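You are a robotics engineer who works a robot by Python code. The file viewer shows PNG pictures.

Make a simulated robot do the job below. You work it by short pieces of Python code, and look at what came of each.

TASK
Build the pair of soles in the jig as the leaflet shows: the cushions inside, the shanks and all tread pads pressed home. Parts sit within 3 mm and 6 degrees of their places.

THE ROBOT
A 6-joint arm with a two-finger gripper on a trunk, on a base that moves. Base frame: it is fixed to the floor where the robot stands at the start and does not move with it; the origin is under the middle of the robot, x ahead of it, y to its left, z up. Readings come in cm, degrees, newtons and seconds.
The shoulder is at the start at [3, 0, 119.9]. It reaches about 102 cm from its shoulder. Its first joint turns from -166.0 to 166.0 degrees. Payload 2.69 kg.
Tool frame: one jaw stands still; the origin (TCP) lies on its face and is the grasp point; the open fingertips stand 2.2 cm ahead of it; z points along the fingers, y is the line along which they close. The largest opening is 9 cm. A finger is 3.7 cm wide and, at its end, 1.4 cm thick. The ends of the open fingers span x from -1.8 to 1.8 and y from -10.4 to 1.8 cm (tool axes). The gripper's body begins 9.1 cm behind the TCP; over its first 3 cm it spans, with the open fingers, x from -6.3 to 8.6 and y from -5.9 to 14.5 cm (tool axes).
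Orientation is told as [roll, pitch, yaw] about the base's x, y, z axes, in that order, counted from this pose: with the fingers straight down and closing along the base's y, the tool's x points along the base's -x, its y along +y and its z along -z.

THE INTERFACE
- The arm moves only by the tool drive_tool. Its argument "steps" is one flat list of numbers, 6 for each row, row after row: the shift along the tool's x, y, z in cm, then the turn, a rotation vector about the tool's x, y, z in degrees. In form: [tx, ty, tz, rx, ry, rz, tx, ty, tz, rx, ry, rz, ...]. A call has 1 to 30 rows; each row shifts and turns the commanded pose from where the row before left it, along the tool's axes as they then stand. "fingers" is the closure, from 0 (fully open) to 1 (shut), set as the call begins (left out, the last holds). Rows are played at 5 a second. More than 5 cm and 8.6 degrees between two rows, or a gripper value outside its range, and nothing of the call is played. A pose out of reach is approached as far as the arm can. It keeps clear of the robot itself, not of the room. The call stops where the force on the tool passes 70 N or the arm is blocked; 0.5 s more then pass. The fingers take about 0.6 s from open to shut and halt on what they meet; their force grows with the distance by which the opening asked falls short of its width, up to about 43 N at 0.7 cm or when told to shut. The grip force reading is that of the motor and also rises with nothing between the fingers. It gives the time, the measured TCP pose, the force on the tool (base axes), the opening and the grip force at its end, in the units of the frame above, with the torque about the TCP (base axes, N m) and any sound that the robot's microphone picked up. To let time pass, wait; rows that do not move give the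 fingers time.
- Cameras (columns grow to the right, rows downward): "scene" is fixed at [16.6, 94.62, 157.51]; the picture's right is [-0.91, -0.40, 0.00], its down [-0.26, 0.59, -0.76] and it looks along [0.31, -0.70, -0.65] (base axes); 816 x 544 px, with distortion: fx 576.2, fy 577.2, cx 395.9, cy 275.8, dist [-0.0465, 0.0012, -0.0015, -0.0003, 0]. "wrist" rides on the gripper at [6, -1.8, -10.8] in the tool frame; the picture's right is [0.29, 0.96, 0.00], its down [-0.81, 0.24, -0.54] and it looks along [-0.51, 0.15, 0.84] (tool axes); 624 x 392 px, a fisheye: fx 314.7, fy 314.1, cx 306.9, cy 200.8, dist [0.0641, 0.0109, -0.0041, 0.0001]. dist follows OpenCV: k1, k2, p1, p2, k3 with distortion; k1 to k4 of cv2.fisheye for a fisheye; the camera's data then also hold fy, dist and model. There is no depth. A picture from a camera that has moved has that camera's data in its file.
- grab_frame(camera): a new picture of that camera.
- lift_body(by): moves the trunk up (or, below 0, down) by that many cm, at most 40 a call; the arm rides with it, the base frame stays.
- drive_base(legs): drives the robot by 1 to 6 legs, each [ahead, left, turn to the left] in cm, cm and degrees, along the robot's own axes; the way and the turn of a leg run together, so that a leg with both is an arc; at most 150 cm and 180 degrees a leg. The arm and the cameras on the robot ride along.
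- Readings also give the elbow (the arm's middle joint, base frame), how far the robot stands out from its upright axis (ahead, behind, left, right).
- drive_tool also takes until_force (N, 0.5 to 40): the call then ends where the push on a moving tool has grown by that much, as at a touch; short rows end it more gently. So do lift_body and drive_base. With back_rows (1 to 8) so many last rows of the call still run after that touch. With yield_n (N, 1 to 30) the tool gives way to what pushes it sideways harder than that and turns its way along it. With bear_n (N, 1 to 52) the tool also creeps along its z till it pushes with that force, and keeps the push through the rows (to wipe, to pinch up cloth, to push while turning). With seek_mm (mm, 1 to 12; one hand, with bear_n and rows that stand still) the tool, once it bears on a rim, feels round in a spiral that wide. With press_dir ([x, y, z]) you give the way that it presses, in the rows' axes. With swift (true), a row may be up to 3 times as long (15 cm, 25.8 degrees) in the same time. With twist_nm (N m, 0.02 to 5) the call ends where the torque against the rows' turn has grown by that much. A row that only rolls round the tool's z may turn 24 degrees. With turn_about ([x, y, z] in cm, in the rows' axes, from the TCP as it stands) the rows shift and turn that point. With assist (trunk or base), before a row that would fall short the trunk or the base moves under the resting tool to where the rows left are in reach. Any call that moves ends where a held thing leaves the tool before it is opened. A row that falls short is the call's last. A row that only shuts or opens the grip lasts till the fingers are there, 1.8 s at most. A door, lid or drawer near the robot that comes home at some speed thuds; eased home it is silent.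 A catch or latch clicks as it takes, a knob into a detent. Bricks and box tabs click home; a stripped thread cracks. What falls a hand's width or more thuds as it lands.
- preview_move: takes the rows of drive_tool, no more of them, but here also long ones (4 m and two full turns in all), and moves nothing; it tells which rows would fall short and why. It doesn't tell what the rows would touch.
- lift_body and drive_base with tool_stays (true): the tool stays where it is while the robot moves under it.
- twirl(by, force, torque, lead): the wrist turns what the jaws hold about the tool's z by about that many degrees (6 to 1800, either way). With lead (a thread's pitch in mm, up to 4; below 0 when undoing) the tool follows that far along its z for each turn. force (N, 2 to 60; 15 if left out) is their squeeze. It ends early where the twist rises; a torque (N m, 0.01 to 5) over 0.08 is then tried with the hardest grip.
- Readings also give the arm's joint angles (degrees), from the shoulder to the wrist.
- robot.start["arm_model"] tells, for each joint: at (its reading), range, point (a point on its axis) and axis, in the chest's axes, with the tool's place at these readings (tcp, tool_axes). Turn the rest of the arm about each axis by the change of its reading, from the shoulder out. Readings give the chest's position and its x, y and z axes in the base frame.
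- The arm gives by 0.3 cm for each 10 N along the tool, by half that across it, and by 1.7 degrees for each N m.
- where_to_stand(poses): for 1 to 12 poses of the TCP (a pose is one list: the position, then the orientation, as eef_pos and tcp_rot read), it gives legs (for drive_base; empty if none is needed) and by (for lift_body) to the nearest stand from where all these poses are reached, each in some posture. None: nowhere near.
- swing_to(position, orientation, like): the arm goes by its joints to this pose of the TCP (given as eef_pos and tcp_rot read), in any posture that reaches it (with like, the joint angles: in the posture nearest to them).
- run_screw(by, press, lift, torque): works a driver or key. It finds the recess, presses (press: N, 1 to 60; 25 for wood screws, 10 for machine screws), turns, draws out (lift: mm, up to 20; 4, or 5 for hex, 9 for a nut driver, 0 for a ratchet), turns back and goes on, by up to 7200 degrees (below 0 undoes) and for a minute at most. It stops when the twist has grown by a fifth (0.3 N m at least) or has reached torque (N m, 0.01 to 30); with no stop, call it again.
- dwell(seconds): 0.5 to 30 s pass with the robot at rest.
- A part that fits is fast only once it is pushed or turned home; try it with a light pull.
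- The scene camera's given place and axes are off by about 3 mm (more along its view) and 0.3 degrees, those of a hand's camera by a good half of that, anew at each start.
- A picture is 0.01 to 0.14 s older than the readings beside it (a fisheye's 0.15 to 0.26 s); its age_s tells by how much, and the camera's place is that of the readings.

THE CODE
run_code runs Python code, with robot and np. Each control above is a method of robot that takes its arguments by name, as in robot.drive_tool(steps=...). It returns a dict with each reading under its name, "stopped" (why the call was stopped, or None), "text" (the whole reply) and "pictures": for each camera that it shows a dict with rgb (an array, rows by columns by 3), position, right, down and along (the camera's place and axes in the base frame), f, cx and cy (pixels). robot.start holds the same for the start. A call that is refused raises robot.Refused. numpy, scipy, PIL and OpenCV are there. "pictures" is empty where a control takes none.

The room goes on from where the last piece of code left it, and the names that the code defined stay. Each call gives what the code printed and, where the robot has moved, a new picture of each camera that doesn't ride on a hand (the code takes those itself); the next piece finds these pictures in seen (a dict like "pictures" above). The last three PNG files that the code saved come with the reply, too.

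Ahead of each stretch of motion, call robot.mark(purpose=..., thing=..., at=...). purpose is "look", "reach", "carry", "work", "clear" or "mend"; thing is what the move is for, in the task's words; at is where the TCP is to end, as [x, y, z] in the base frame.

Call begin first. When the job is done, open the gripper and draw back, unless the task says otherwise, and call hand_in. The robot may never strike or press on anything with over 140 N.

Request:
begin()

```text
The code runs in /workdir/runs/start0.
t: 0.0
eef_pos: [27.49, -23.27, 104.07]
tcp_rot: [0.0, 0.1, 0.0]
wrist_force: [-0.4, -0.3, 0.5]
moment: [-0.03, 0.0, 0.01]
opening: 8.99
grip_force: 0.1
joint angles: [43.6, 11.5, 0.0, 139.5, 0.0, 28.9, -43.6]
elbow: [11.98, -8.51, 159.04]
trunk travel left (down, up): [-26.8, 27.2]
robot x, y, heading: [-0.22, 0.05, -0.0]
stands out: [35.1, 27.0, 27.0, 34.0]
chest position: [0.04, -0.13, 119.92]
chest axes: [[1.0, 0.0, -0.0016], [0.0, 1.0, 0.0011], [0.0016, -0.0011, 1.0]]
at 0 s; pictures: scene
```

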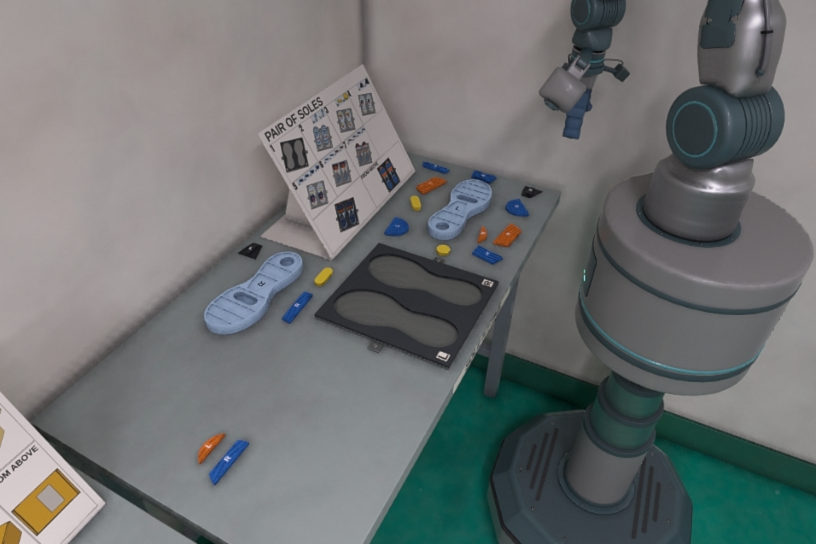

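```python
import cv2, json, os
from PIL import Image
print(robot.start.keys())
print(robot.start['text'] if 'text' in robot.start else '')
print(robot.start['arm_model'])
for k,v in robot.start['pictures'].items():
    print(k,{a:(b.shape if a=='rgb' else b) for a,b in v.items()})
sc=robot.grab_frame(camera='scene')['pictures']['scene']
w=robot.grab_frame(camera='wrist')['pictures']['wrist']
print({a:(b.shape if a=='rgb' else b) for a,b in w.items()})
def save(img,name,s=1):
    im=Image.fromarray(img)
    if s!=1: im=im.resize((int(im.width*s),int(im.height*s)),Image.LANCZOS)
    im.save(name)
save(sc['rgb'][50:280,240:440],'a.png',5)
save(sc['rgb'][140:390,300:570],'b.png',4)
save(w['rgb'],'c.png',2)
print(os.getcwd())
```

```text
dict_keys(['stopped', 'text', 't', 'eef_pos', 'tcp_rot', 'wrist_force', 'moment', 'opening', 'grip_force', 'joint angles', 'elbow', 'trunk travel left (down, up)', 'robot x, y, heading', 'stands out', 'chest position', 'chest axes', 'pictures', 'arm_model'])
t: 0.0
eef_pos: [27.49, -23.27, 104.07]
tcp_rot: [0.0, 0.1, 0.0]
wrist_force: [-0.4, -0.3, 0.5]
moment: [-0.03, 0.0, 0.01]
opening: 8.99
grip_force: 0.1
joint angles: [43.6, 11.5, 0.0, 139.5, 0.0, 28.9, -43.6]
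elbow: [11.98, -8.51, 159.04]
trunk travel left (down, up): [-26.8, 27.2]
robot x, y, heading: [-0.22, 0.05, -0.0]
stands out: [35.1, 27.0, 27.0, 34.0]
chest position: [0.04, -0.13, 119.92]
chest axes: [[1.0, 0.0, -0.0016], [0.0, 1.0, 0.0011], [0.0016, -0.0011, 1.0]]
{'at': [43.61, 11.55, 0.0, 139.54, -0.03, 28.86, -43.59], 'range': [[-164.0, 164.0], [-84.0, 118.0], [0.0, 0.0], [2.0, 147.0], [-164.0, 164.0], [-115.0, 115.0], [-172.0, 172.0]], 'point': [[2.84, 0.11, -17.24], [2.81, 0.13, 0.07], [4.56, -1.53, 12.0], [11.44, -8.09, 39.04], [18.15, -14.49, 30.48], [27.1, -23.0, 8.22], [27.11, -23.01, 1.22]], 'axis': [[0.0016, -0.0011, -1.0], [0.6897, 0.7241, 0.0003], [0.0, 0.0, 0.0], [0.6897, 0.7241, 0.0003], [0.3514, -0.3345, -0.8744], [0.6894, 0.7244, 0.0], [0.0021, -0.0019, -1.0]], 'slides': [False, False, False, False, False, False, False], 'tcp': [27.15, -23.05, -15.58], 'tool_axes': [[-1.0, 0.0, -0.0021], [0.0, 1.0, -0.0019], [0.0021, -0.0019, -1.0]]}
scene {'position': array([ 16.6 ,  94.62, 157.51]), 'right': array([-0.9146, -0.4044,  0.    ]), 'down': array([-0.2615,  0.5914, -0.7628]), 'along': array([ 0.3085, -0.6976, -0.6467]), 'f': 576.2, 'cx': 395.9, 'cy': 275.8, 'fy': 577.2, 'dist': array([-0.0465,  0.0012, -0.0015, -0.0003,  0.    ]), 'model': 'radial', 'age_s': 0.036, 'rgb': (544, 816, 3)}
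wrist {'position': array([ 21.35, -25.03, 115.08]), 'right': array([-0.2886,  0.9574,  0.0019]), 'down': array([0.8093, 0.2429, 0.5348]), 'along': array([ 0.5116,  0.1559, -0.8449]), 'f': 314.7, 'cx': 306.9, 'cy': 200.8, 'fy': 314.1, 'dist': array([ 0.0641,  0.0109, -0.0041,  0.0001]), 'model': 'fisheye', 'age_s': 0.245, 'rgb': (392, 624, 3)}
{'position': array([ 21.35, -25.03, 115.08]), 'right': array([-0.2886,  0.9574,  0.0019]), 'down': array([0.8093, 0.2429, 0.5348]), 'along': array([ 0.5116,  0.1559, -0.8449]), 'f': 314.7, 'cx': 306.9, 'cy': 200.8, 'fy': 314.1, 'dist': array([ 0.0641,  0.0109, -0.0041,  0.0001]), 'model': 'fisheye', 'age_s': 0.245, 'rgb': (392, 624, 3)}
/workdir/runs/start0
at 0 s; pictures: a.png, b.png, c.png
```

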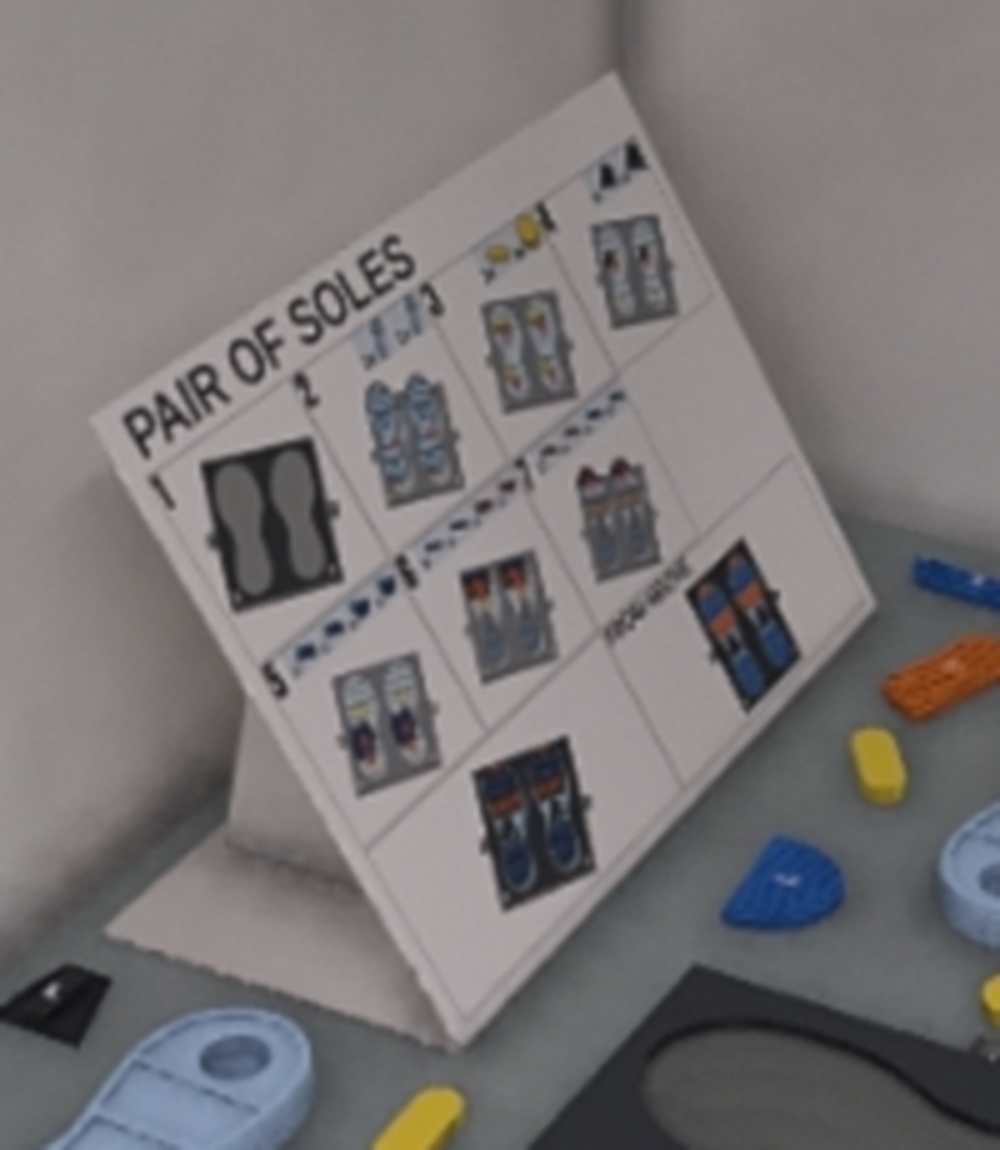

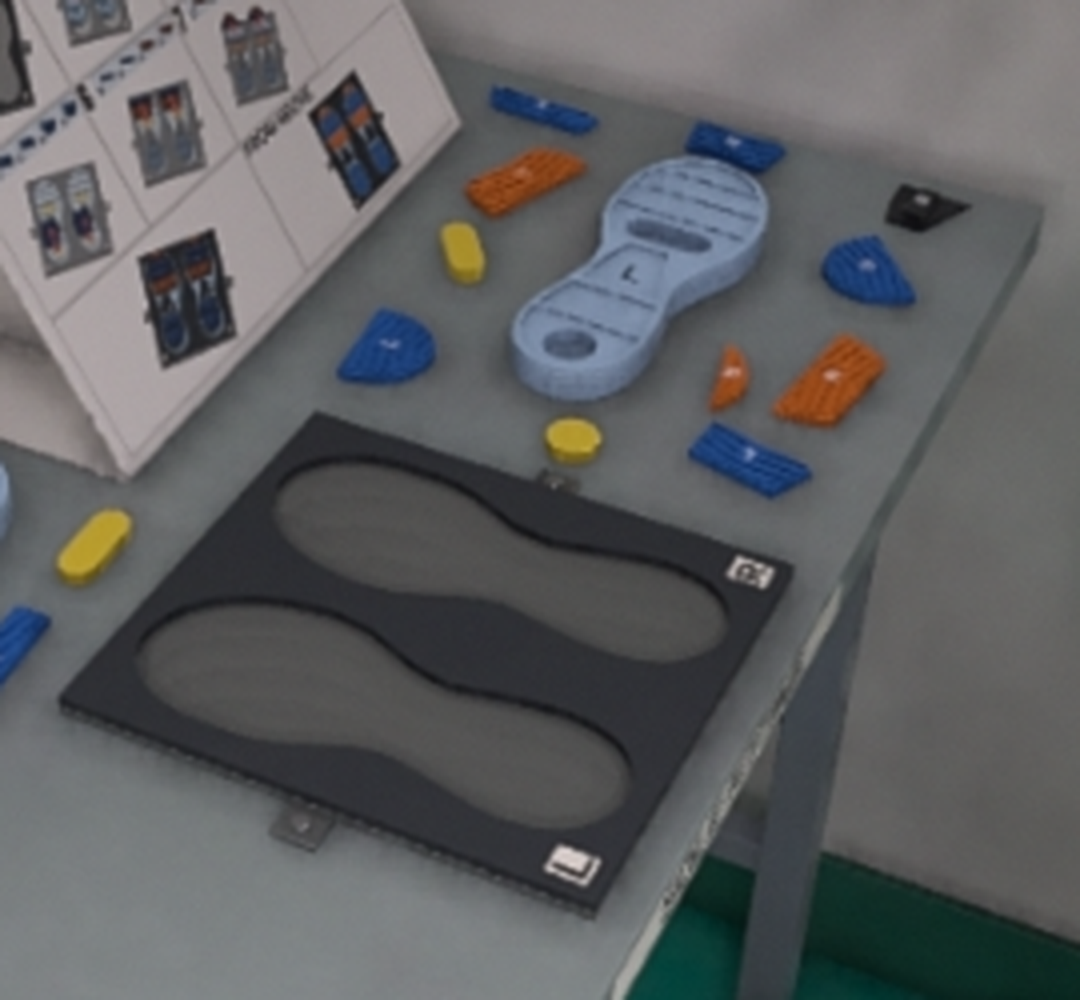

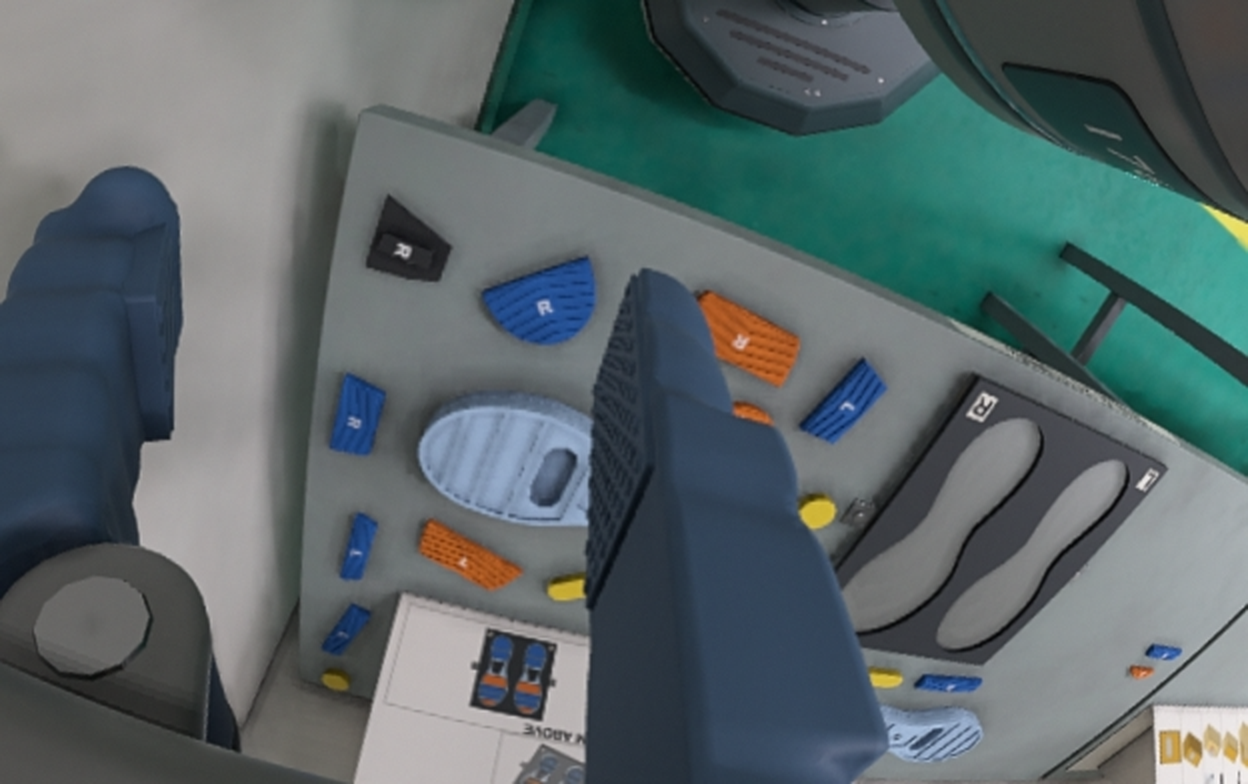

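```python
from scipy.spatial.transform import Rotation as Rot
def camR(c): 
    M=np.array([c['right'],c['down'],c['along']],float)
    U,_,Vt=np.linalg.svd(M); return U@Vt
def Kmat(c): return np.array([[c['f'],0,c['cx']],[0,c['fy'],c['cy']],[0,0,1.]])
def rays(c,uv):
    uv=np.array(uv,float).reshape(-1,1,2)
    if c['model']=='fisheye': n=cv2.fisheye.undistortPoints(uv,Kmat(c),np.array(c['dist'],float))
    else: n=cv2.undistortPoints(uv,Kmat(c),np.array(c['dist'],float))
    n=n.reshape(-1,2); d=np.c_[n,np.ones(len(n))]@camR(c)
    return d/np.linalg.norm(d,axis=1,keepdims=True)
def proj(c,P):
    P=np.array(P,float).reshape(-1,3); q=(P-c['position'])@camR(c).T
    if c['model']=='fisheye':
        r=np.hypot(q[:,0],q[:,1]); th=np.arctan2(r,q[:,2]); k=c['dist']
        td=th*(1+k[0]*th**2+k[1]*th**4+k[2]*th**6+k[3]*th**8); s=td/np.maximum(r,1e-9)
        x=q[:,0]*s;y=q[:,1]*s
    else:
        a=q[:,0]/q[:,2];b=q[:,1]/q[:,2];r2=a*a+b*b;k=c['dist']
        rad=1+k[0]*r2+k[1]*r2**2+k[4]*r2**3
        x=a*rad+2*k[2]*a*b+k[3]*(r2+2*a*a); y=b*rad+k[2]*(r2+2*b*b)+2*k[3]*a*b
    return np.c_[c['f']*x+c['cx'],c['fy']*y+c['cy']]
def onz(c,uv,z):
    d=rays(c,uv); t=(z-c['position'][2])/d[:,2]; return c['position']+d*t[:,None]
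def tri(obs):
    A=np.zeros((3,3));b=np.zeros(3);L=[]
    for c,uv in obs:
        d=rays(c,uv)[0];M=np.eye(3)-np.outer(d,d);A+=M;b+=M@c['position'];L.append((M,c['position']))
    p=np.linalg.solve(A,b); return p,[round(float(np.linalg.norm(M@(p-o))),2) for M,o in L]
np.set_printoptions(precision=2,suppress=True,linewidth=160)
sc0=sc;w0=w
for n,a,b in [('jig R corner',(300+793/4,140+567/4),(975/2,373/2)),('jig L corner',(300+595/4,140+908/4),(1166/2,468/2)),('jig far L',(300+60/4,140+703/4),(982/2,663/2)),
  ('round',(300+573/4,140+436/4),(818/2,512/2)),('table corner',(300+1043/4,140+208/4),(362/2,110/2)),('R heel',(300+867/4,140+265/4),(545/2,307/2)),('shank',(300+922/4,140+199/4),(402/2,250/2)),('Lorange',(300+523/4,140+174/4),(464/2,563/2))]:
    print(n,*tri([(sc,a),(w,b)]))
```

```text
jig R corner [33.17  4.78 80.4 ] [0.28, 0.28]
jig L corner [34.75 30.63 80.86] [0.12, 0.12]
jig far L [62.55 28.89 80.89] [0.06, 0.06]
round [47.44 -0.83 80.53] [0.07, 0.07]
table corner [ 28.75 -37.91  78.61] [0.18, 0.18]
R heel [ 37.21 -24.53  80.14] [0.0, 0.0]
shank [ 36.02 -33.76  79.87] [0.0, 0.0]
Lorange [ 60.21 -25.71  80.46] [0.27, 0.27]
at 0 s; pictures: none, as the robot has not moved
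```

```python
def ortho(c,z,x0,x1,y0,y1,s=10,grid=5,img=None,interp=cv2.INTER_CUBIC):
    # picture up = +x, left = +y
    xs=x1-(np.arange(int(round((x1-x0)*s)))+.5)/s; ys=y1-(np.arange(int(round((y1-y0)*s)))+.5)/s
    X,Y=np.meshgrid(xs,ys,indexing='ij')
    P=np.stack([X,Y,np.full_like(X,z)],-1).reshape(-1,3)
    uv=proj(c,P).reshape(X.shape+(2,)).astype(np.float32)
    o=cv2.remap(c['rgb'] if img is None else img,uv[...,0],uv[...,1],interp)
    if grid:
        o=o.copy()
        for x in np.arange(np.ceil(x0/grid)*grid,x1,grid):
            r=int((x1-x)*s); cv2.line(o,(0,r),(12,r),(255,255,0),1); cv2.putText(o,'%g'%x,(14,r+4),0,.4,(255,255,0),1)
            for y in np.arange(np.ceil(y0/grid)*grid,y1,grid):
                cv2.drawMarker(o,(int((y1-y)*s),r),(255,255,0),cv2.MARKER_CROSS,5,1)
        for y in np.arange(np.ceil(y0/grid)*grid,y1,grid):
            k=int((y1-y)*s); cv2.line(o,(k,0),(k,12),(255,255,0),1); cv2.putText(o,'%g'%y,(k-8,24),0,.4,(255,255,0),1)
    return o
def avgframe(cam,n=6):
    fs=[robot.grab_frame(camera=cam)['pictures'][cam] for i in range(n)]
    c=dict(fs[-1]); c['rgb']=np.clip(np.mean([f['rgb'].astype(float) for f in fs],0)+.5,0,255).astype(np.uint8); return c
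sc0=avgframe('scene');w0=avgframe('wrist')
save(ortho(sc0,80.2,25,95,-45,85,11),'a.png')
save(ortho(w0,80.2,25,95,-45,85,11),'b.png')
save(sc0['rgb'][220:500,170:370],'c.png',4)
```

```text
at 0 s; pictures: a.png, b.png, c.png
```

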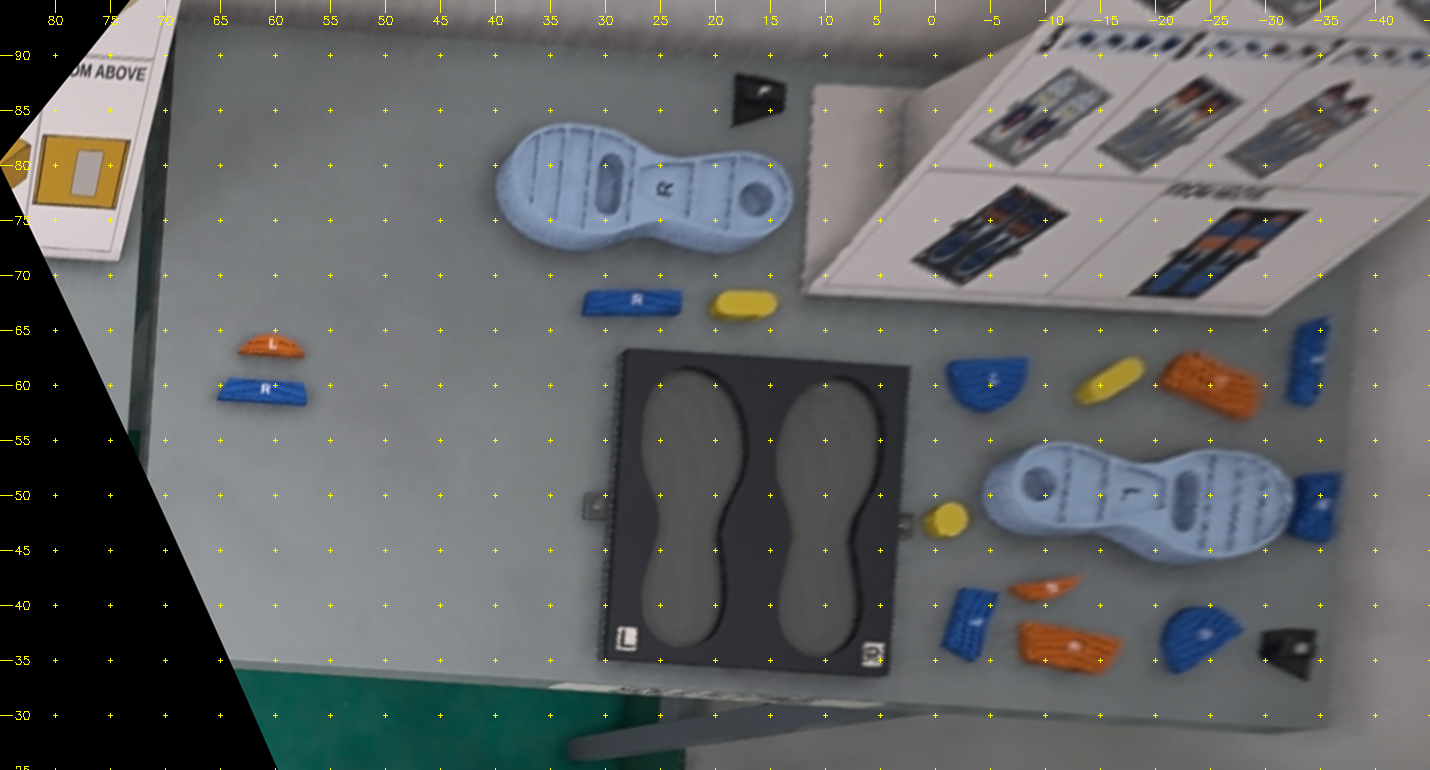

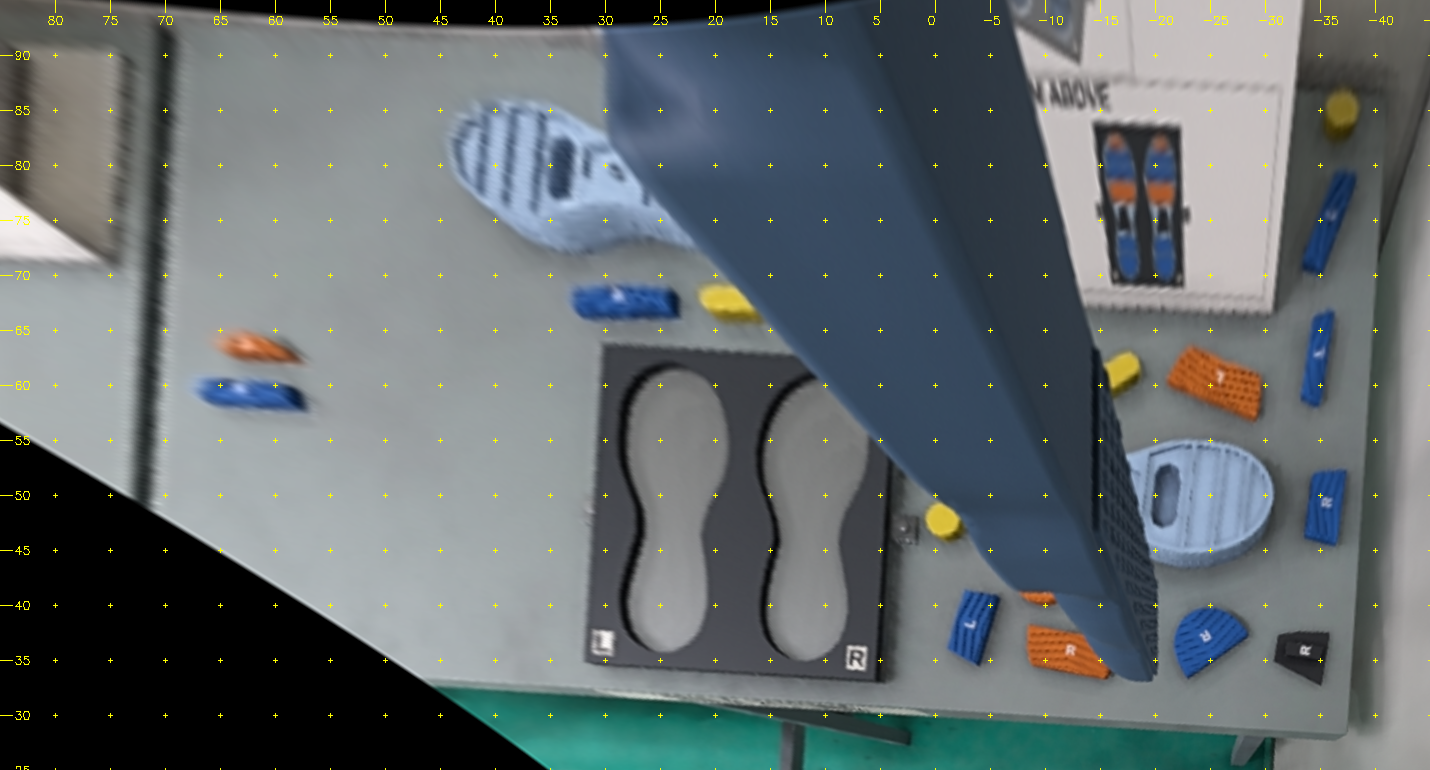

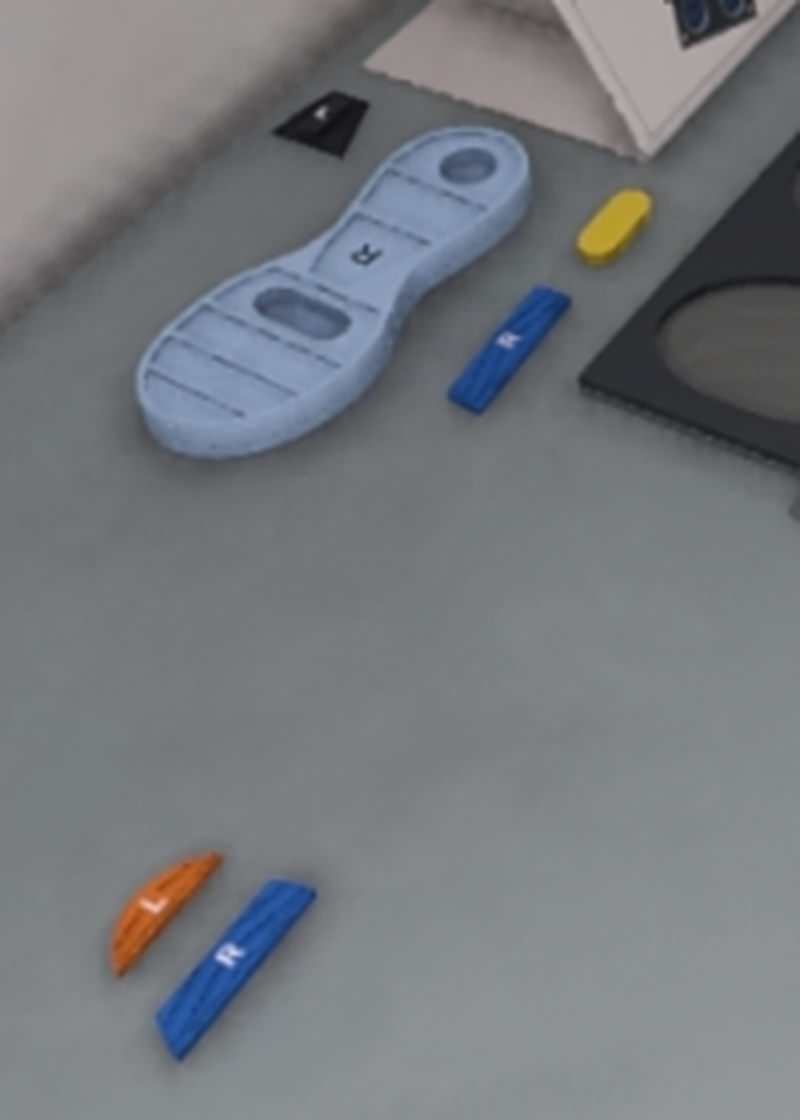

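```python
def rectify(c,P0,U,V,W,H,s):
    # P0 top-left, U right, V down (unit), size in cm
    a=(np.arange(int(W*s))+.5)/s;b=(np.arange(int(H*s))+.5)/s
    B,A=np.meshgrid(b,a,indexing='ij')
    P=P0+A[...,None]*U+B[...,None]*V
    uv=proj(c,P.reshape(-1,3)).reshape(A.shape+(2,)).astype(np.float32)
    return cv2.remap(c['rgb'],uv[...,0],uv[...,1],cv2.INTER_LANCZOS4)
bl=onz(sc0,[(240+458/5,50+1045/5)],80)[0]; br=onz(sc0,[(240+877/5,50+603/5)],80)[0]
U=(br-bl)/np.linalg.norm(br-bl); W=np.linalg.norm(br-bl)
# top-left: in the plane through bl normal to U
d=rays(sc0,[(240+90/5,50+415/5)])[0]; t=((bl-sc0['position'])@U)/(d@U); tl=sc0['position']+t*d
d=rays(sc0,[(240+613/5,50+72/5)])[0]; t=((br-sc0['position'])@U)/(d@U); tr=sc0['position']+t*d
print(bl,br,tl,tr,W,np.linalg.norm(tl-bl))
H=np.linalg.norm(tl-bl);V=(bl-tl)/H
sc0=avgframe('scene',16)
save(rectify(sc0,tl,U,V,W,H,30),'a.png')
save(sc0['rgb'][0:160,520:660],'b.png',6)
```

```text
[68.51 11.5  80.  ] [ 66.26 -30.49  80.  ] [ 83.22  10.71 106.17] [ 81.24 -31.29 105.84] 42.04633841541754 30.03488213613991
at 0 s; pictures: a.png, b.png
```

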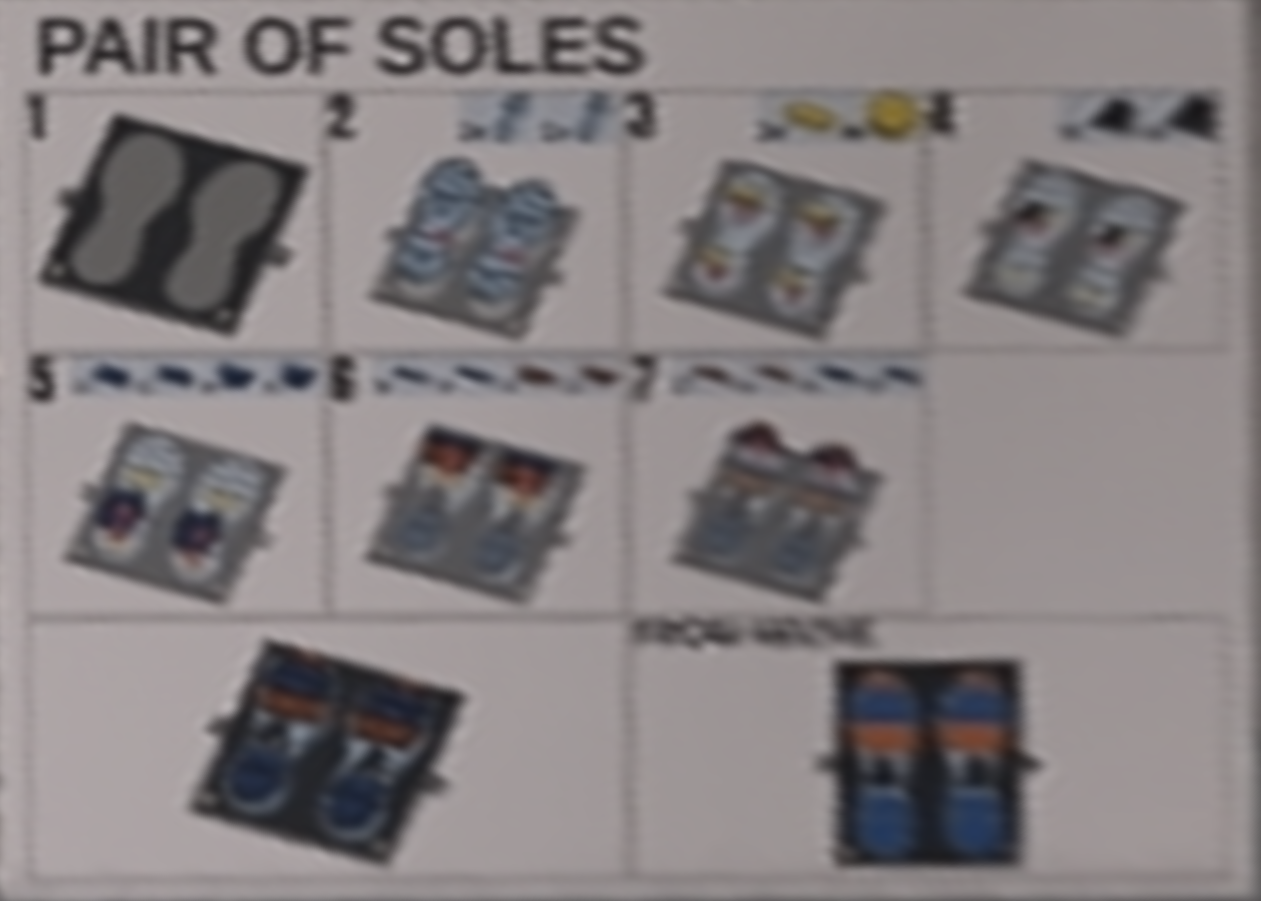

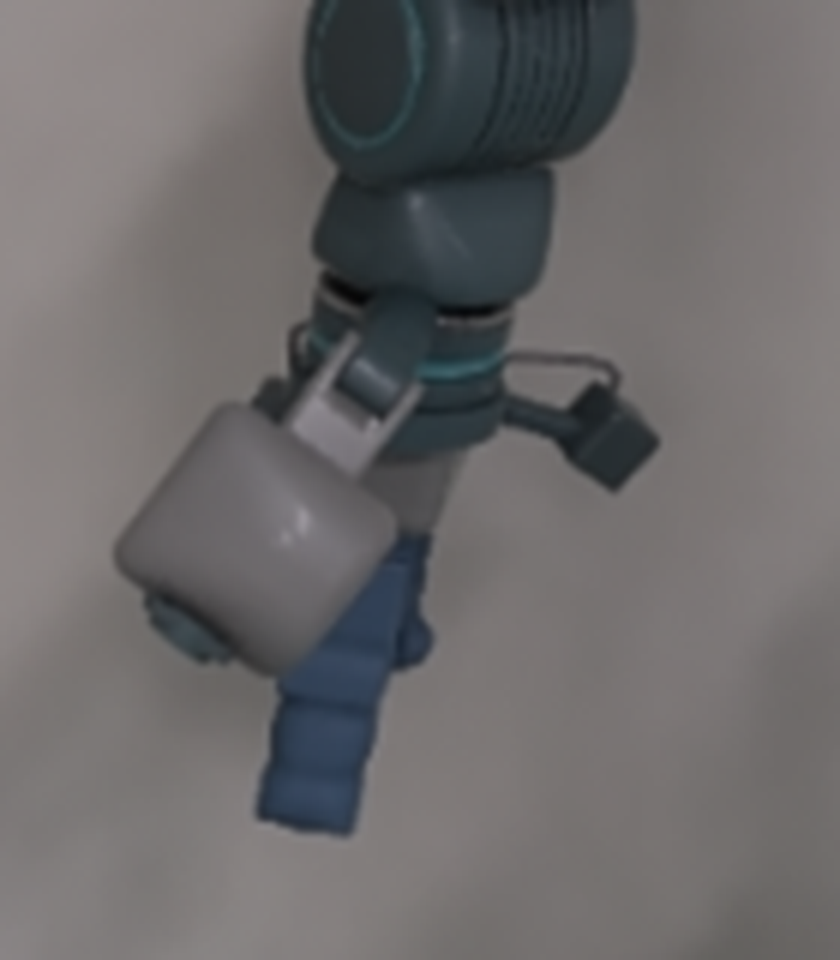

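```python
print('wall foot',onz(w0,[(520/2,0),(478/2,128/2),(298/2,600/2),(245/2,720/2)],0))
print('skirt top',onz(w0,[(512/2,0),(474/2,125/2)],8))
print('scene wall foot',onz(sc0,[(510,380),(590,403),(816,500)],0),onz(sc0,[(510,352),(590,378),(816,462)],10))
d=rays(sc0,[(364,10),(366,60)]);print(d, [sc0['position']+k*((-45-sc0['position'][1])/k[1]) for k in d])
print('table',onz(w0,[(362/2,110/2),(300/2,680/2)],80),onz(sc0,[(33,424),(250,235),(410,153),(560,192),(370,541)],80))
R0=np.diag([-1.,1,-1])
def rpy2R(r): return Rot.from_euler('xyz',r,degrees=True).as_matrix()@R0
def R2rpy(R): return Rot.from_matrix(R@R0).as_euler('xyz',degrees=True)
ST=dict(robot.start)
def upd(r,show=True):
    global ST
    ST=r
    if show:
        print('t',r['t'],'pos',r['eef_pos'],'rot',r['tcp_rot'],'F',r['wrist_force'],'M',r['moment'],'open',r['opening'],'grip',r['grip_force'],'stopped',r['stopped'])
        extra=[l for l in r['text'].split('\n') if not any(l.startswith(k) for k in ['t:','eef_pos','tcp_rot','wrist_force','moment','opening','grip_force','joint angles','elbow','trunk travel','robot x','stands out','chest'])]
        if extra: print('   ',extra)
    return r
def cur(): return np.array(ST['eef_pos'],float),rpy2R(ST['tcp_rot'])
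def asR(r):
    r=np.array(r,float)
    if r.shape==(3,3): return r
    if r.shape==(): return rpy2R([0,0,float(r)])
    return rpy2R(r)
def plan(wps,v=4.0,w=8.0,blend=2.0,ease=True,start=None):
    """wps: list of (pos,rot). Blended path, rows in tool axes."""
    p0,Rs=cur() if start is None else start
    P=[p0];Q=[Rs]
    for p,r in wps: P.append(np.array(p,float));Q.append(asR(r))
    # dense samples, param in rows
    dp=[];dq=[];ds=[];s=0
    for i in range(len(P)-1):
        rv=Rot.from_matrix(Q[i].T@Q[i+1]).as_rotvec()
        L=max(np.linalg.norm(P[i+1]-P[i])/v,np.degrees(np.linalg.norm(rv))/w,1e-3)
        n=max(int(L*40),2)
        for k in range(n):
            dp.append(P[i]+(P[i+1]-P[i])*k/n);dq.append(Q[i]@Rot.from_rotvec(rv*k/n).as_matrix());ds.append(s+L*k/n)
        s+=L
    dp.append(P[-1]);dq.append(Q[-1]);ds.append(s)
    dp=np.array(dp);ds=np.array(ds);dq=np.array(dq)
    e=1.5 if ease else 0
    T=s+e if s>e else 2*np.sqrt(s*e)
    N=max(int(np.ceil(T-1e-6)),1)
    def sof(t):
        if not ease: return s*t/T
        a=min(e,T/2);vm=s/(T-a)
        if t<a: return .5*vm*t*t/a
        if t>T-a: return s-.5*vm*(T-t)**2/a
        return vm*(t-a/2)
    poses=[(p0,Rs)]
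    for k in range(1,N+1):
        u=sof(T*k/N); h=min(blend/v,u,s-u)
        if k==N: poses.append((P[-1],Q[-1]));break
        us=np.linspace(u-h,u+h,9)
        p=np.mean([[np.interp(x,ds,dp[:,j]) for j in range(3)] for x in us],0)
        M=np.mean([dq[min(np.searchsorted(ds,x),len(ds)-1)] for x in us],0);U_,_,Vt=np.linalg.svd(M)
        poses.append((p,U_@Vt))
    rows=[]
    for (a,A),(b,B) in zip(poses[:-1],poses[1:]):
        rows.append(np.r_[A.T@(b-a),np.degrees(Rot.from_matrix(A.T@B).as_rotvec())])
    return np.array(rows)
def go(wps,fingers=None,v=4.0,w=8.0,blend=2.0,ease=True,hold=0,show=True,**kw):
    rows=plan(wps,v,w,blend,ease)
    if hold: rows=np.vstack([rows,np.zeros((hold,6))])
    for i in range(0,len(rows),30):
        a=dict(steps=[float(x) for x in rows[i:i+30].ravel()],**kw)
        if fingers is not None: a['fingers']=float(fingers)
        r=upd(robot.drive_tool(**a),show)
        if r['stopped']: break
    return r
def prev(wps,**k):
    rows=plan(wps,**k); r=robot.preview_move(steps=[float(x) for x in rows[:30].ravel()]); print(len(rows),r['text'])
LOG=[]
def shot(tag='',n=3):
    c=avgframe('wrist',n); c['tp'],c['tR']=cur(); c['open']=ST['opening']; c['tag']=tag; LOG.append(c); return c
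w0['tp'],w0['tR']=cur();w0['tag']='start';w0['open']=9;LOG.append(w0)
prev([((47,-17,100),(0,-25,-20)),((47,-18,92),-92)])
print(robot.where_to_stand(poses=[[84.5,-37,82.3,0,0,0],[86,16,82.3,0,0,0],[63.5,61,82.3,0,0,90],[36,-12,82.3,0,0,90],[38,11,85,0,0,0],[36,-33,82.3,0,0,0]])['text'])
```

```text
wall foot [[  19.01  -41.95    0.  ]
 [  42.57  -43.72    0.  ]
 [ 187.81  -75.63    0.  ]
 [ 286.08 -105.71    0.  ]]
skirt top [[ 19.48 -42.     8.  ]
 [ 40.76 -43.19   8.  ]]
scene wall foot [[ 32.49 -39.97   0.  ]
 [  4.93 -41.1    0.  ]
 [-63.99 -31.53   0.  ]] [[ 34.77 -43.39  10.  ]
 [  7.42 -42.78  10.  ]
 [-60.02 -37.    10.  ]]
[[ 0.44 -0.86 -0.27]
 [ 0.42 -0.84 -0.34]] [array([ 87.31, -45.  , 114.49]), array([ 87.19, -45.  , 101.57])]
table [[ 28.3 -37.4  80. ]
 [ 87.2 -41.1  80. ]] [[ 92.39  68.9   80.  ]
 [ 89.74  11.34  80.  ]
 [ 71.31 -38.81  80.  ]
 [ 28.89 -35.57  80.  ]
 [ 34.28  63.34  80.  ]]
17 would fall short: row 6, 8 (row 6: the arm can't take that pose from this posture; short by 2.0 cm and 3.0 degrees; another posture of the arm reaches the last pose; with assist the robot looks for a place from which the rows are in reach)
legs: None
by: None
at 0 s; pictures: scene
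```

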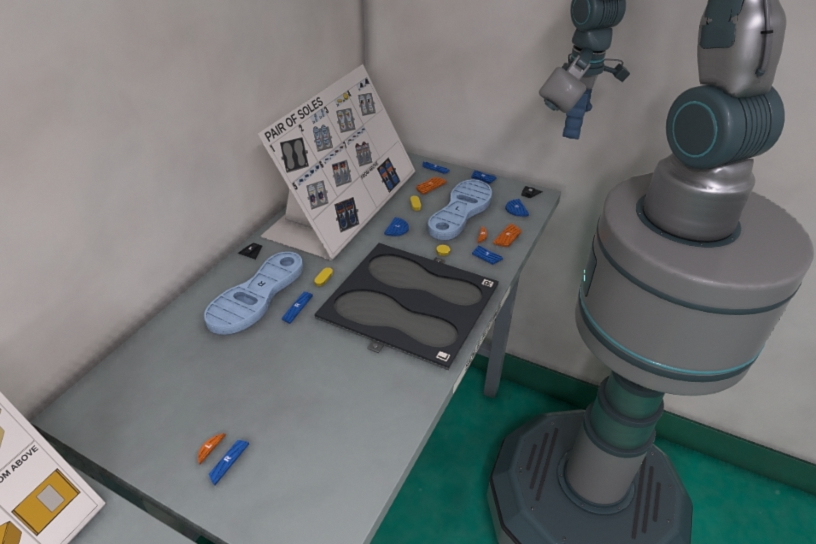

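```python
from scipy.optimize import least_squares
AM=robot.start['arm_model']
def fk(q,allp=False):
    T=np.eye(4);pts=[]
    for i in range(7):
        a=np.array(AM['axis'][i],float);p=np.array(AM['point'][i],float)
        pts.append(T[:3,:3]@p+T[:3,3])
        if np.linalg.norm(a)<.5: continue
        R=Rot.from_rotvec(a/np.linalg.norm(a)*np.radians(q[i]-AM['at'][i])).as_matrix()
        M=np.eye(4);M[:3,:3]=R;M[:3,3]=p-R@p;T=T@M
    Rt=T[:3,:3]@np.array(AM['tool_axes']).T
    pt=T[:3,:3]@np.array(AM['tcp'])+T[:3,3]
    return (pt,Rt,np.array(pts)) if allp else (pt,Rt)
def ik(p,r,chest=None,head=0,q0=None):
    R=asR(r)
    if chest is None: chest=np.array(ST['chest position']);head=ST['robot x, y, heading'][2]
    Rh=Rot.from_euler('z',head,degrees=True).as_matrix()
    pl=Rh.T@(np.array(p,float)-chest);Rl=Rh.T@R
    idx=[0,1,3,4,5,6]
    if q0 is None:
        a=-np.degrees(np.arctan2(pl[1],pl[0]-3));y=R2rpy(Rl)[2]
        q0=[a,40,0,90,0,50,(-y-a+180)%360-180]
    def f(x):
        q=np.zeros(7);q[idx]=x;a,B=fk(q);return np.r_[a-pl,Rot.from_matrix(B.T@Rl).as_rotvec()*30]
    lo=[AM['range'][i][0] for i in idx];hi=[AM['range'][i][1] for i in idx]
    s=least_squares(f,np.clip(np.array(q0,float)[idx],np.array(lo)+.1,np.array(hi)-.1),bounds=(lo,hi))
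    q=np.zeros(7);q[idx]=s.x;return q,float(np.linalg.norm(s.fun))
for ch in [(8,0,108),(9,0,110)]:
    print(ch)
    for p,r in [((77,26,83),90),((77,26,92),90),((86,16,82.3),(0,0,0)),((86,16,82.3),(0,-10,0)),((84.5,-37,82.3),(0,-20,0)),((75,-35.5,82.3),90),((63.5,60.5,82.3),90),((36,-12,82.3),90),((38,-3.5,82.3),0),((38,10.5,85),0),((38,10.5,92),0),((36,-33,82.3),0)]:
        q,e=ik(p,r,np.array(ch,float));print(p,r,q.round(0),round(e,2))
im=cv2.resize(sc0['rgb'],None,fx=2,fy=2,interpolation=cv2.INTER_CUBIC)
t=np.linspace(0,2*np.pi,100)
for r_,z_ in [(17,100),(17,82),(18,100),(18,82)]:
    uv=proj(sc0,np.c_[r_*np.cos(t),r_*np.sin(t),np.full(100,z_)])
    cv2.polylines(im,[((uv+.5)*2).astype(np.int32)],False,(255,255,0) if r_==17 else (255,0,0),1)
save(im[200:1088,900:],'a.png')
```

```text
(8, 0, 108)
(77, 26, 83) 90 [-21.  62.   0.  62.   0.  57. -69.] 0.0
(77, 26, 92) 90 [-21.  55.   0.  60.   0.  65. -69.] 0.0
(86, 16, 82.3) (0, 0, 0) [-12.  75.   0.  34.   0.  71.  12.] 0.0
(86, 16, 82.3) (0, -10, 0) [-13.  66.   0.  55.  -3.  50.  14.] 0.0
(84.5, -37, 82.3) (0, -20, 0) [ 30.  72.   0.  43.  13.  48. -37.] 0.0
(75, -35.5, 82.3) 90 [  29.   66.    0.   53.    0.   61. -119.] 0.0
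(63.5, 60.5, 82.3) 90 [-49.  86.   0.  12.   0.  81. -41.] 1.37
(36, -12, 82.3) 90 [  26.   26.    0.  147.    0.    9. -116.] 1.46
(38, -3.5, 82.3) 0 [  8.  26.   0. 147.   0.   9.  -8.] 1.87
(38, 10.5, 85) 0 [-21.  21.   0. 147.   0.  13.  20.] 0.61
(38, 10.5, 92) 0 [-21.   8.   0. 147.   0.  26.  21.] 0.0
(36, -33, 82.3) 0 [ 53.  33.   0. 128.  -0.  20. -53.] 0.0
(9, 0, 110)
(77, 26, 83) 90 [-22.  62.   0.  64.   0.  54. -68.] 0.0
(77, 26, 92) 90 [-22.  55.   0.  64.   0.  61. -68.] 0.0
(86, 16, 82.3) (0, 0, 0) [-12.  74.   0.  40.   0.  66.  12.] 0.0
(86, 16, 82.3) (0, -10, 0) [-13.  66.   0.  58.  -3.  46.  15.] 0.0
(84.5, -37, 82.3) (0, -20, 0) [ 30.  72.   0.  47.  14.  45. -38.] 0.0
(75, -35.5, 82.3) 90 [  29.   67.    0.   56.    0.   58. -119.] 0.0
(63.5, 60.5, 82.3) 90 [-49.  87.   0.  12.   0.  80. -41.] 0.92
(36, -12, 82.3) 90 [  27.   30.    0.  147.    0.    5. -117.] 1.99
(38, -3.5, 82.3) 0 [  8.  31.   0. 147.   0.   5.  -8.] 2.47
(38, 10.5, 85) 0 [-22.  25.   0. 147.   1.  10.  21.] 1.32
(38, 10.5, 92) 0 [-22.  11.   0. 147.   0.  23.  21.] 0.9
(36, -33, 82.3) 0 [ 54.  35.   0. 128.  -0.  16. -54.] 0.0
at 0 s; pictures: a.png
```

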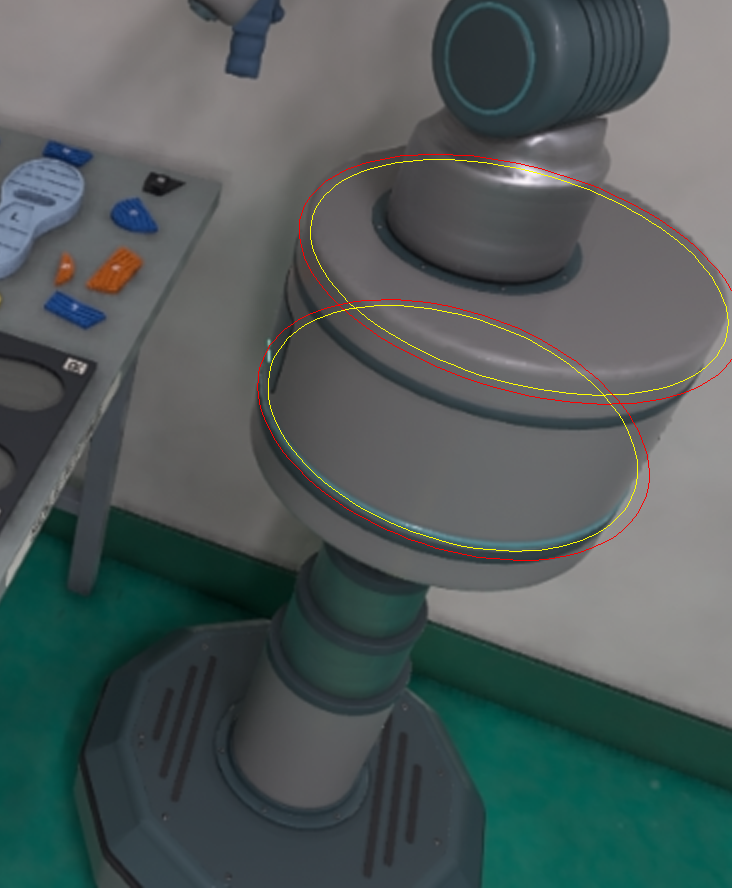

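```python
Tp,TR=w0['tp'],w0['tR']
HC_p=TR.T@(w0['position']-Tp); HC_R=camR(w0)@TR   # rows: right,down,along in tool axes
print(HC_p,HC_R)
def cam_at(p,r):
    R=asR(r);c={k:w0[k] for k in ['f','fy','cx','cy','dist','model']}
    M=HC_R@R.T;c['right'],c['down'],c['along']=M;c['position']=np.array(p,float)+R@HC_p;return c
def tiltR(yaw,tx=0,ty=0):
    # fingers lean toward +x by tx, toward +y by ty (deg)
    return Rot.from_rotvec(np.radians([ty,-tx,0])).as_matrix()@rpy2R([0,0,yaw])
LF=np.array([tl,tr,br,bl])
def leaf_outline(n=10):
    L=[]
    for f in [0.1,0.39,0.68,0.98]:
        L.append(np.linspace(tl+V*H*f,tr+V*H*f,n))
    for f in [0,.25,.5,.75,1]:
        L.append(np.linspace(tl+U*W*f,bl+U*W*f,n))
    return L
ims=[]
for p,r in [((48,-15,104),tiltR(-75,25)),((50,-15,102),tiltR(-85,30)),((52,-15,100),tiltR(-90,35)),((50,-15,100),tiltR(-90,20))]:
    c=cam_at(p,r);im=w0['rgb'].copy()
    for l in leaf_outline(): cv2.polylines(im,[proj(c,l).astype(np.int32)],False,(255,0,0),1)
    ims.append(im);print(ik(p,r,np.array([4.5,0,102.])))
save(np.vstack([np.hstack(ims[:2]),np.hstack(ims[2:])]),'a.png')
```

```text
[  6.16  -1.76 -11.  ] [[ 0.29  0.96 -0.  ]
 [-0.81  0.24 -0.54]
 [-0.51  0.16  0.84]]
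(array([ 26.3 ,  -4.47,   0.  , 127.87,  18.83,  35.5 ,  35.36]), 8.085256110447757e-15)
(array([ 26.18,  -1.94,   0.  , 130.41,  28.86,  27.23,  35.83]), 1.857720455811515e-13)
(array([ 26.  ,   1.26,   0.  , 132.63,  46.97,  20.14,  23.06]), 2.103535207172847e-14)
(array([ 23.66,   2.8 ,   0.  , 125.49,  14.17,  34.21,  55.83]), 4.7332243713629454e-11)
at 0 s; pictures: a.png
```

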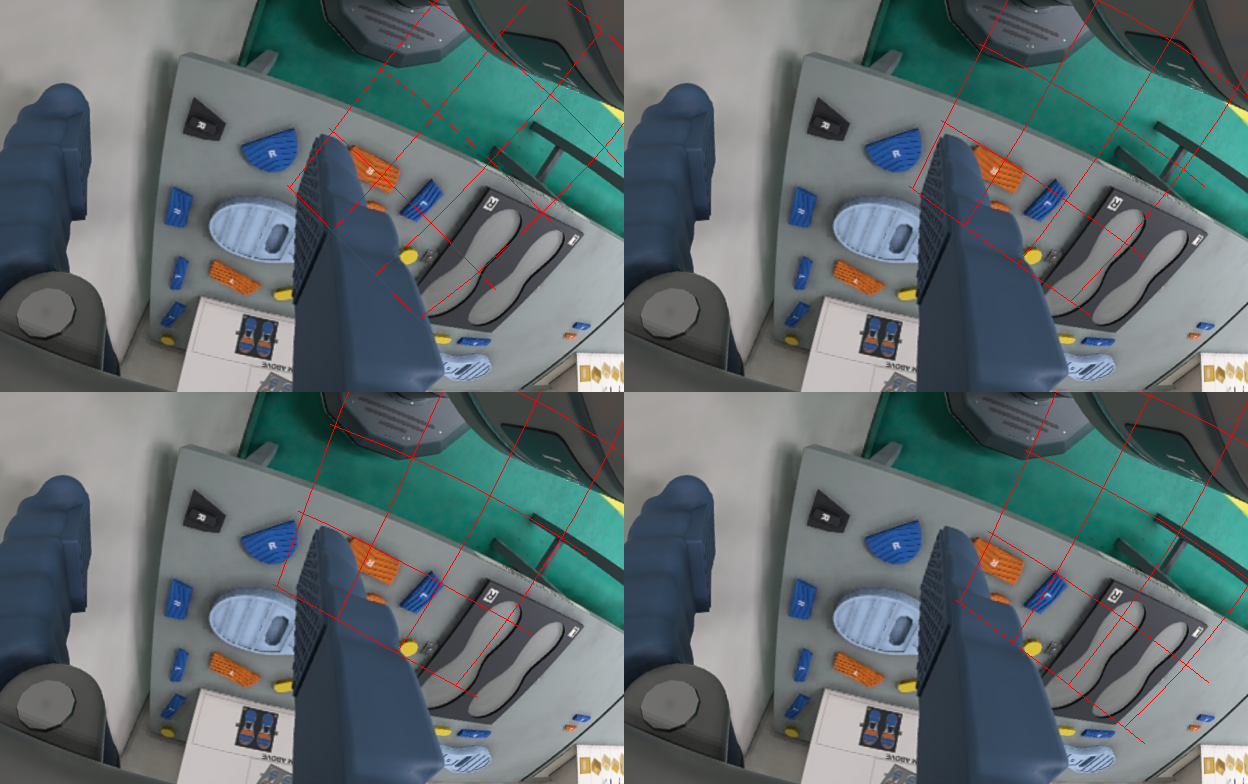

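```python
robot.mark(purpose='reach',thing='left midsole',at=[47,-18,84])
upd(robot.lift_body(by=-17,tool_stays=True))
upd(robot.drive_base(legs=[[4.7,0,0]]))
print(ST['text'])
robot.mark(purpose='look',thing='leaflet',at=[51,-13,101])
prev([((51,-13,101),tiltR(-58,22))])
go([((51,-13,101),tiltR(-58,22))])
c=shot('leaflet',6)
save(c['rgb'],'a.png',2)
save(rectify(c,tl,U,V,W,H,30),'b.png')
print(c['tR'].T@(c['position']-c['tp']))
```

```text
t 3.0 pos [27.37, -23.25, 104.28] rot [0.0, 0.1, 0.0] F [0.1, -0.3, 0.1] M [0.02, 0.02, -0.01] open 8.99 grip 0.1 stopped None
t 4.0 pos [31.83, -23.31, 104.15] rot [0.0, 0.0, 0.0] F [0.6, 0.1, -0.2] M [-0.02, -0.02, 0.0] open 8.99 grip 0.0 stopped None
t: 4.0
eef_pos: [31.83, -23.31, 104.15]
tcp_rot: [0.0, 0.0, 0.0]
wrist_force: [0.6, 0.1, -0.2]
moment: [-0.02, -0.02, 0.0]
opening: 8.99
grip_force: 0.0
joint angles: [43.8, -6.5, 0.0, 127.5, 0.0, 59.0, -43.8]
elbow: [7.33, 0.4, 144.14]
trunk travel left (down, up): [-10.1, 43.9]
robot x, y, heading: [4.91, -0.41, 0.2]
stands out: [34.9, 27.0, 27.0, 34.0]
chest position: [4.76, 0.01, 103.26]
chest axes: [[1.0, 0.0, -0.0002], [0.0, 1.0, 0.0006], [0.0002, -0.0006, 1.0]]
10 every row is in reach
t 7.2 pos [51.26, -12.82, 101.11] rot [18.8, -11.1, -59.6] F [-0.5, -0.4, -0.5] M [0.01, 0.01, -0.02] open 8.99 grip 0.0 stopped None
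    ["joints allow a turn about the tool's z of: [140.0, -200.0]"]
[  5.88  -1.87 -10.83]
at 7 s; pictures: scene, a.png, b.png
```

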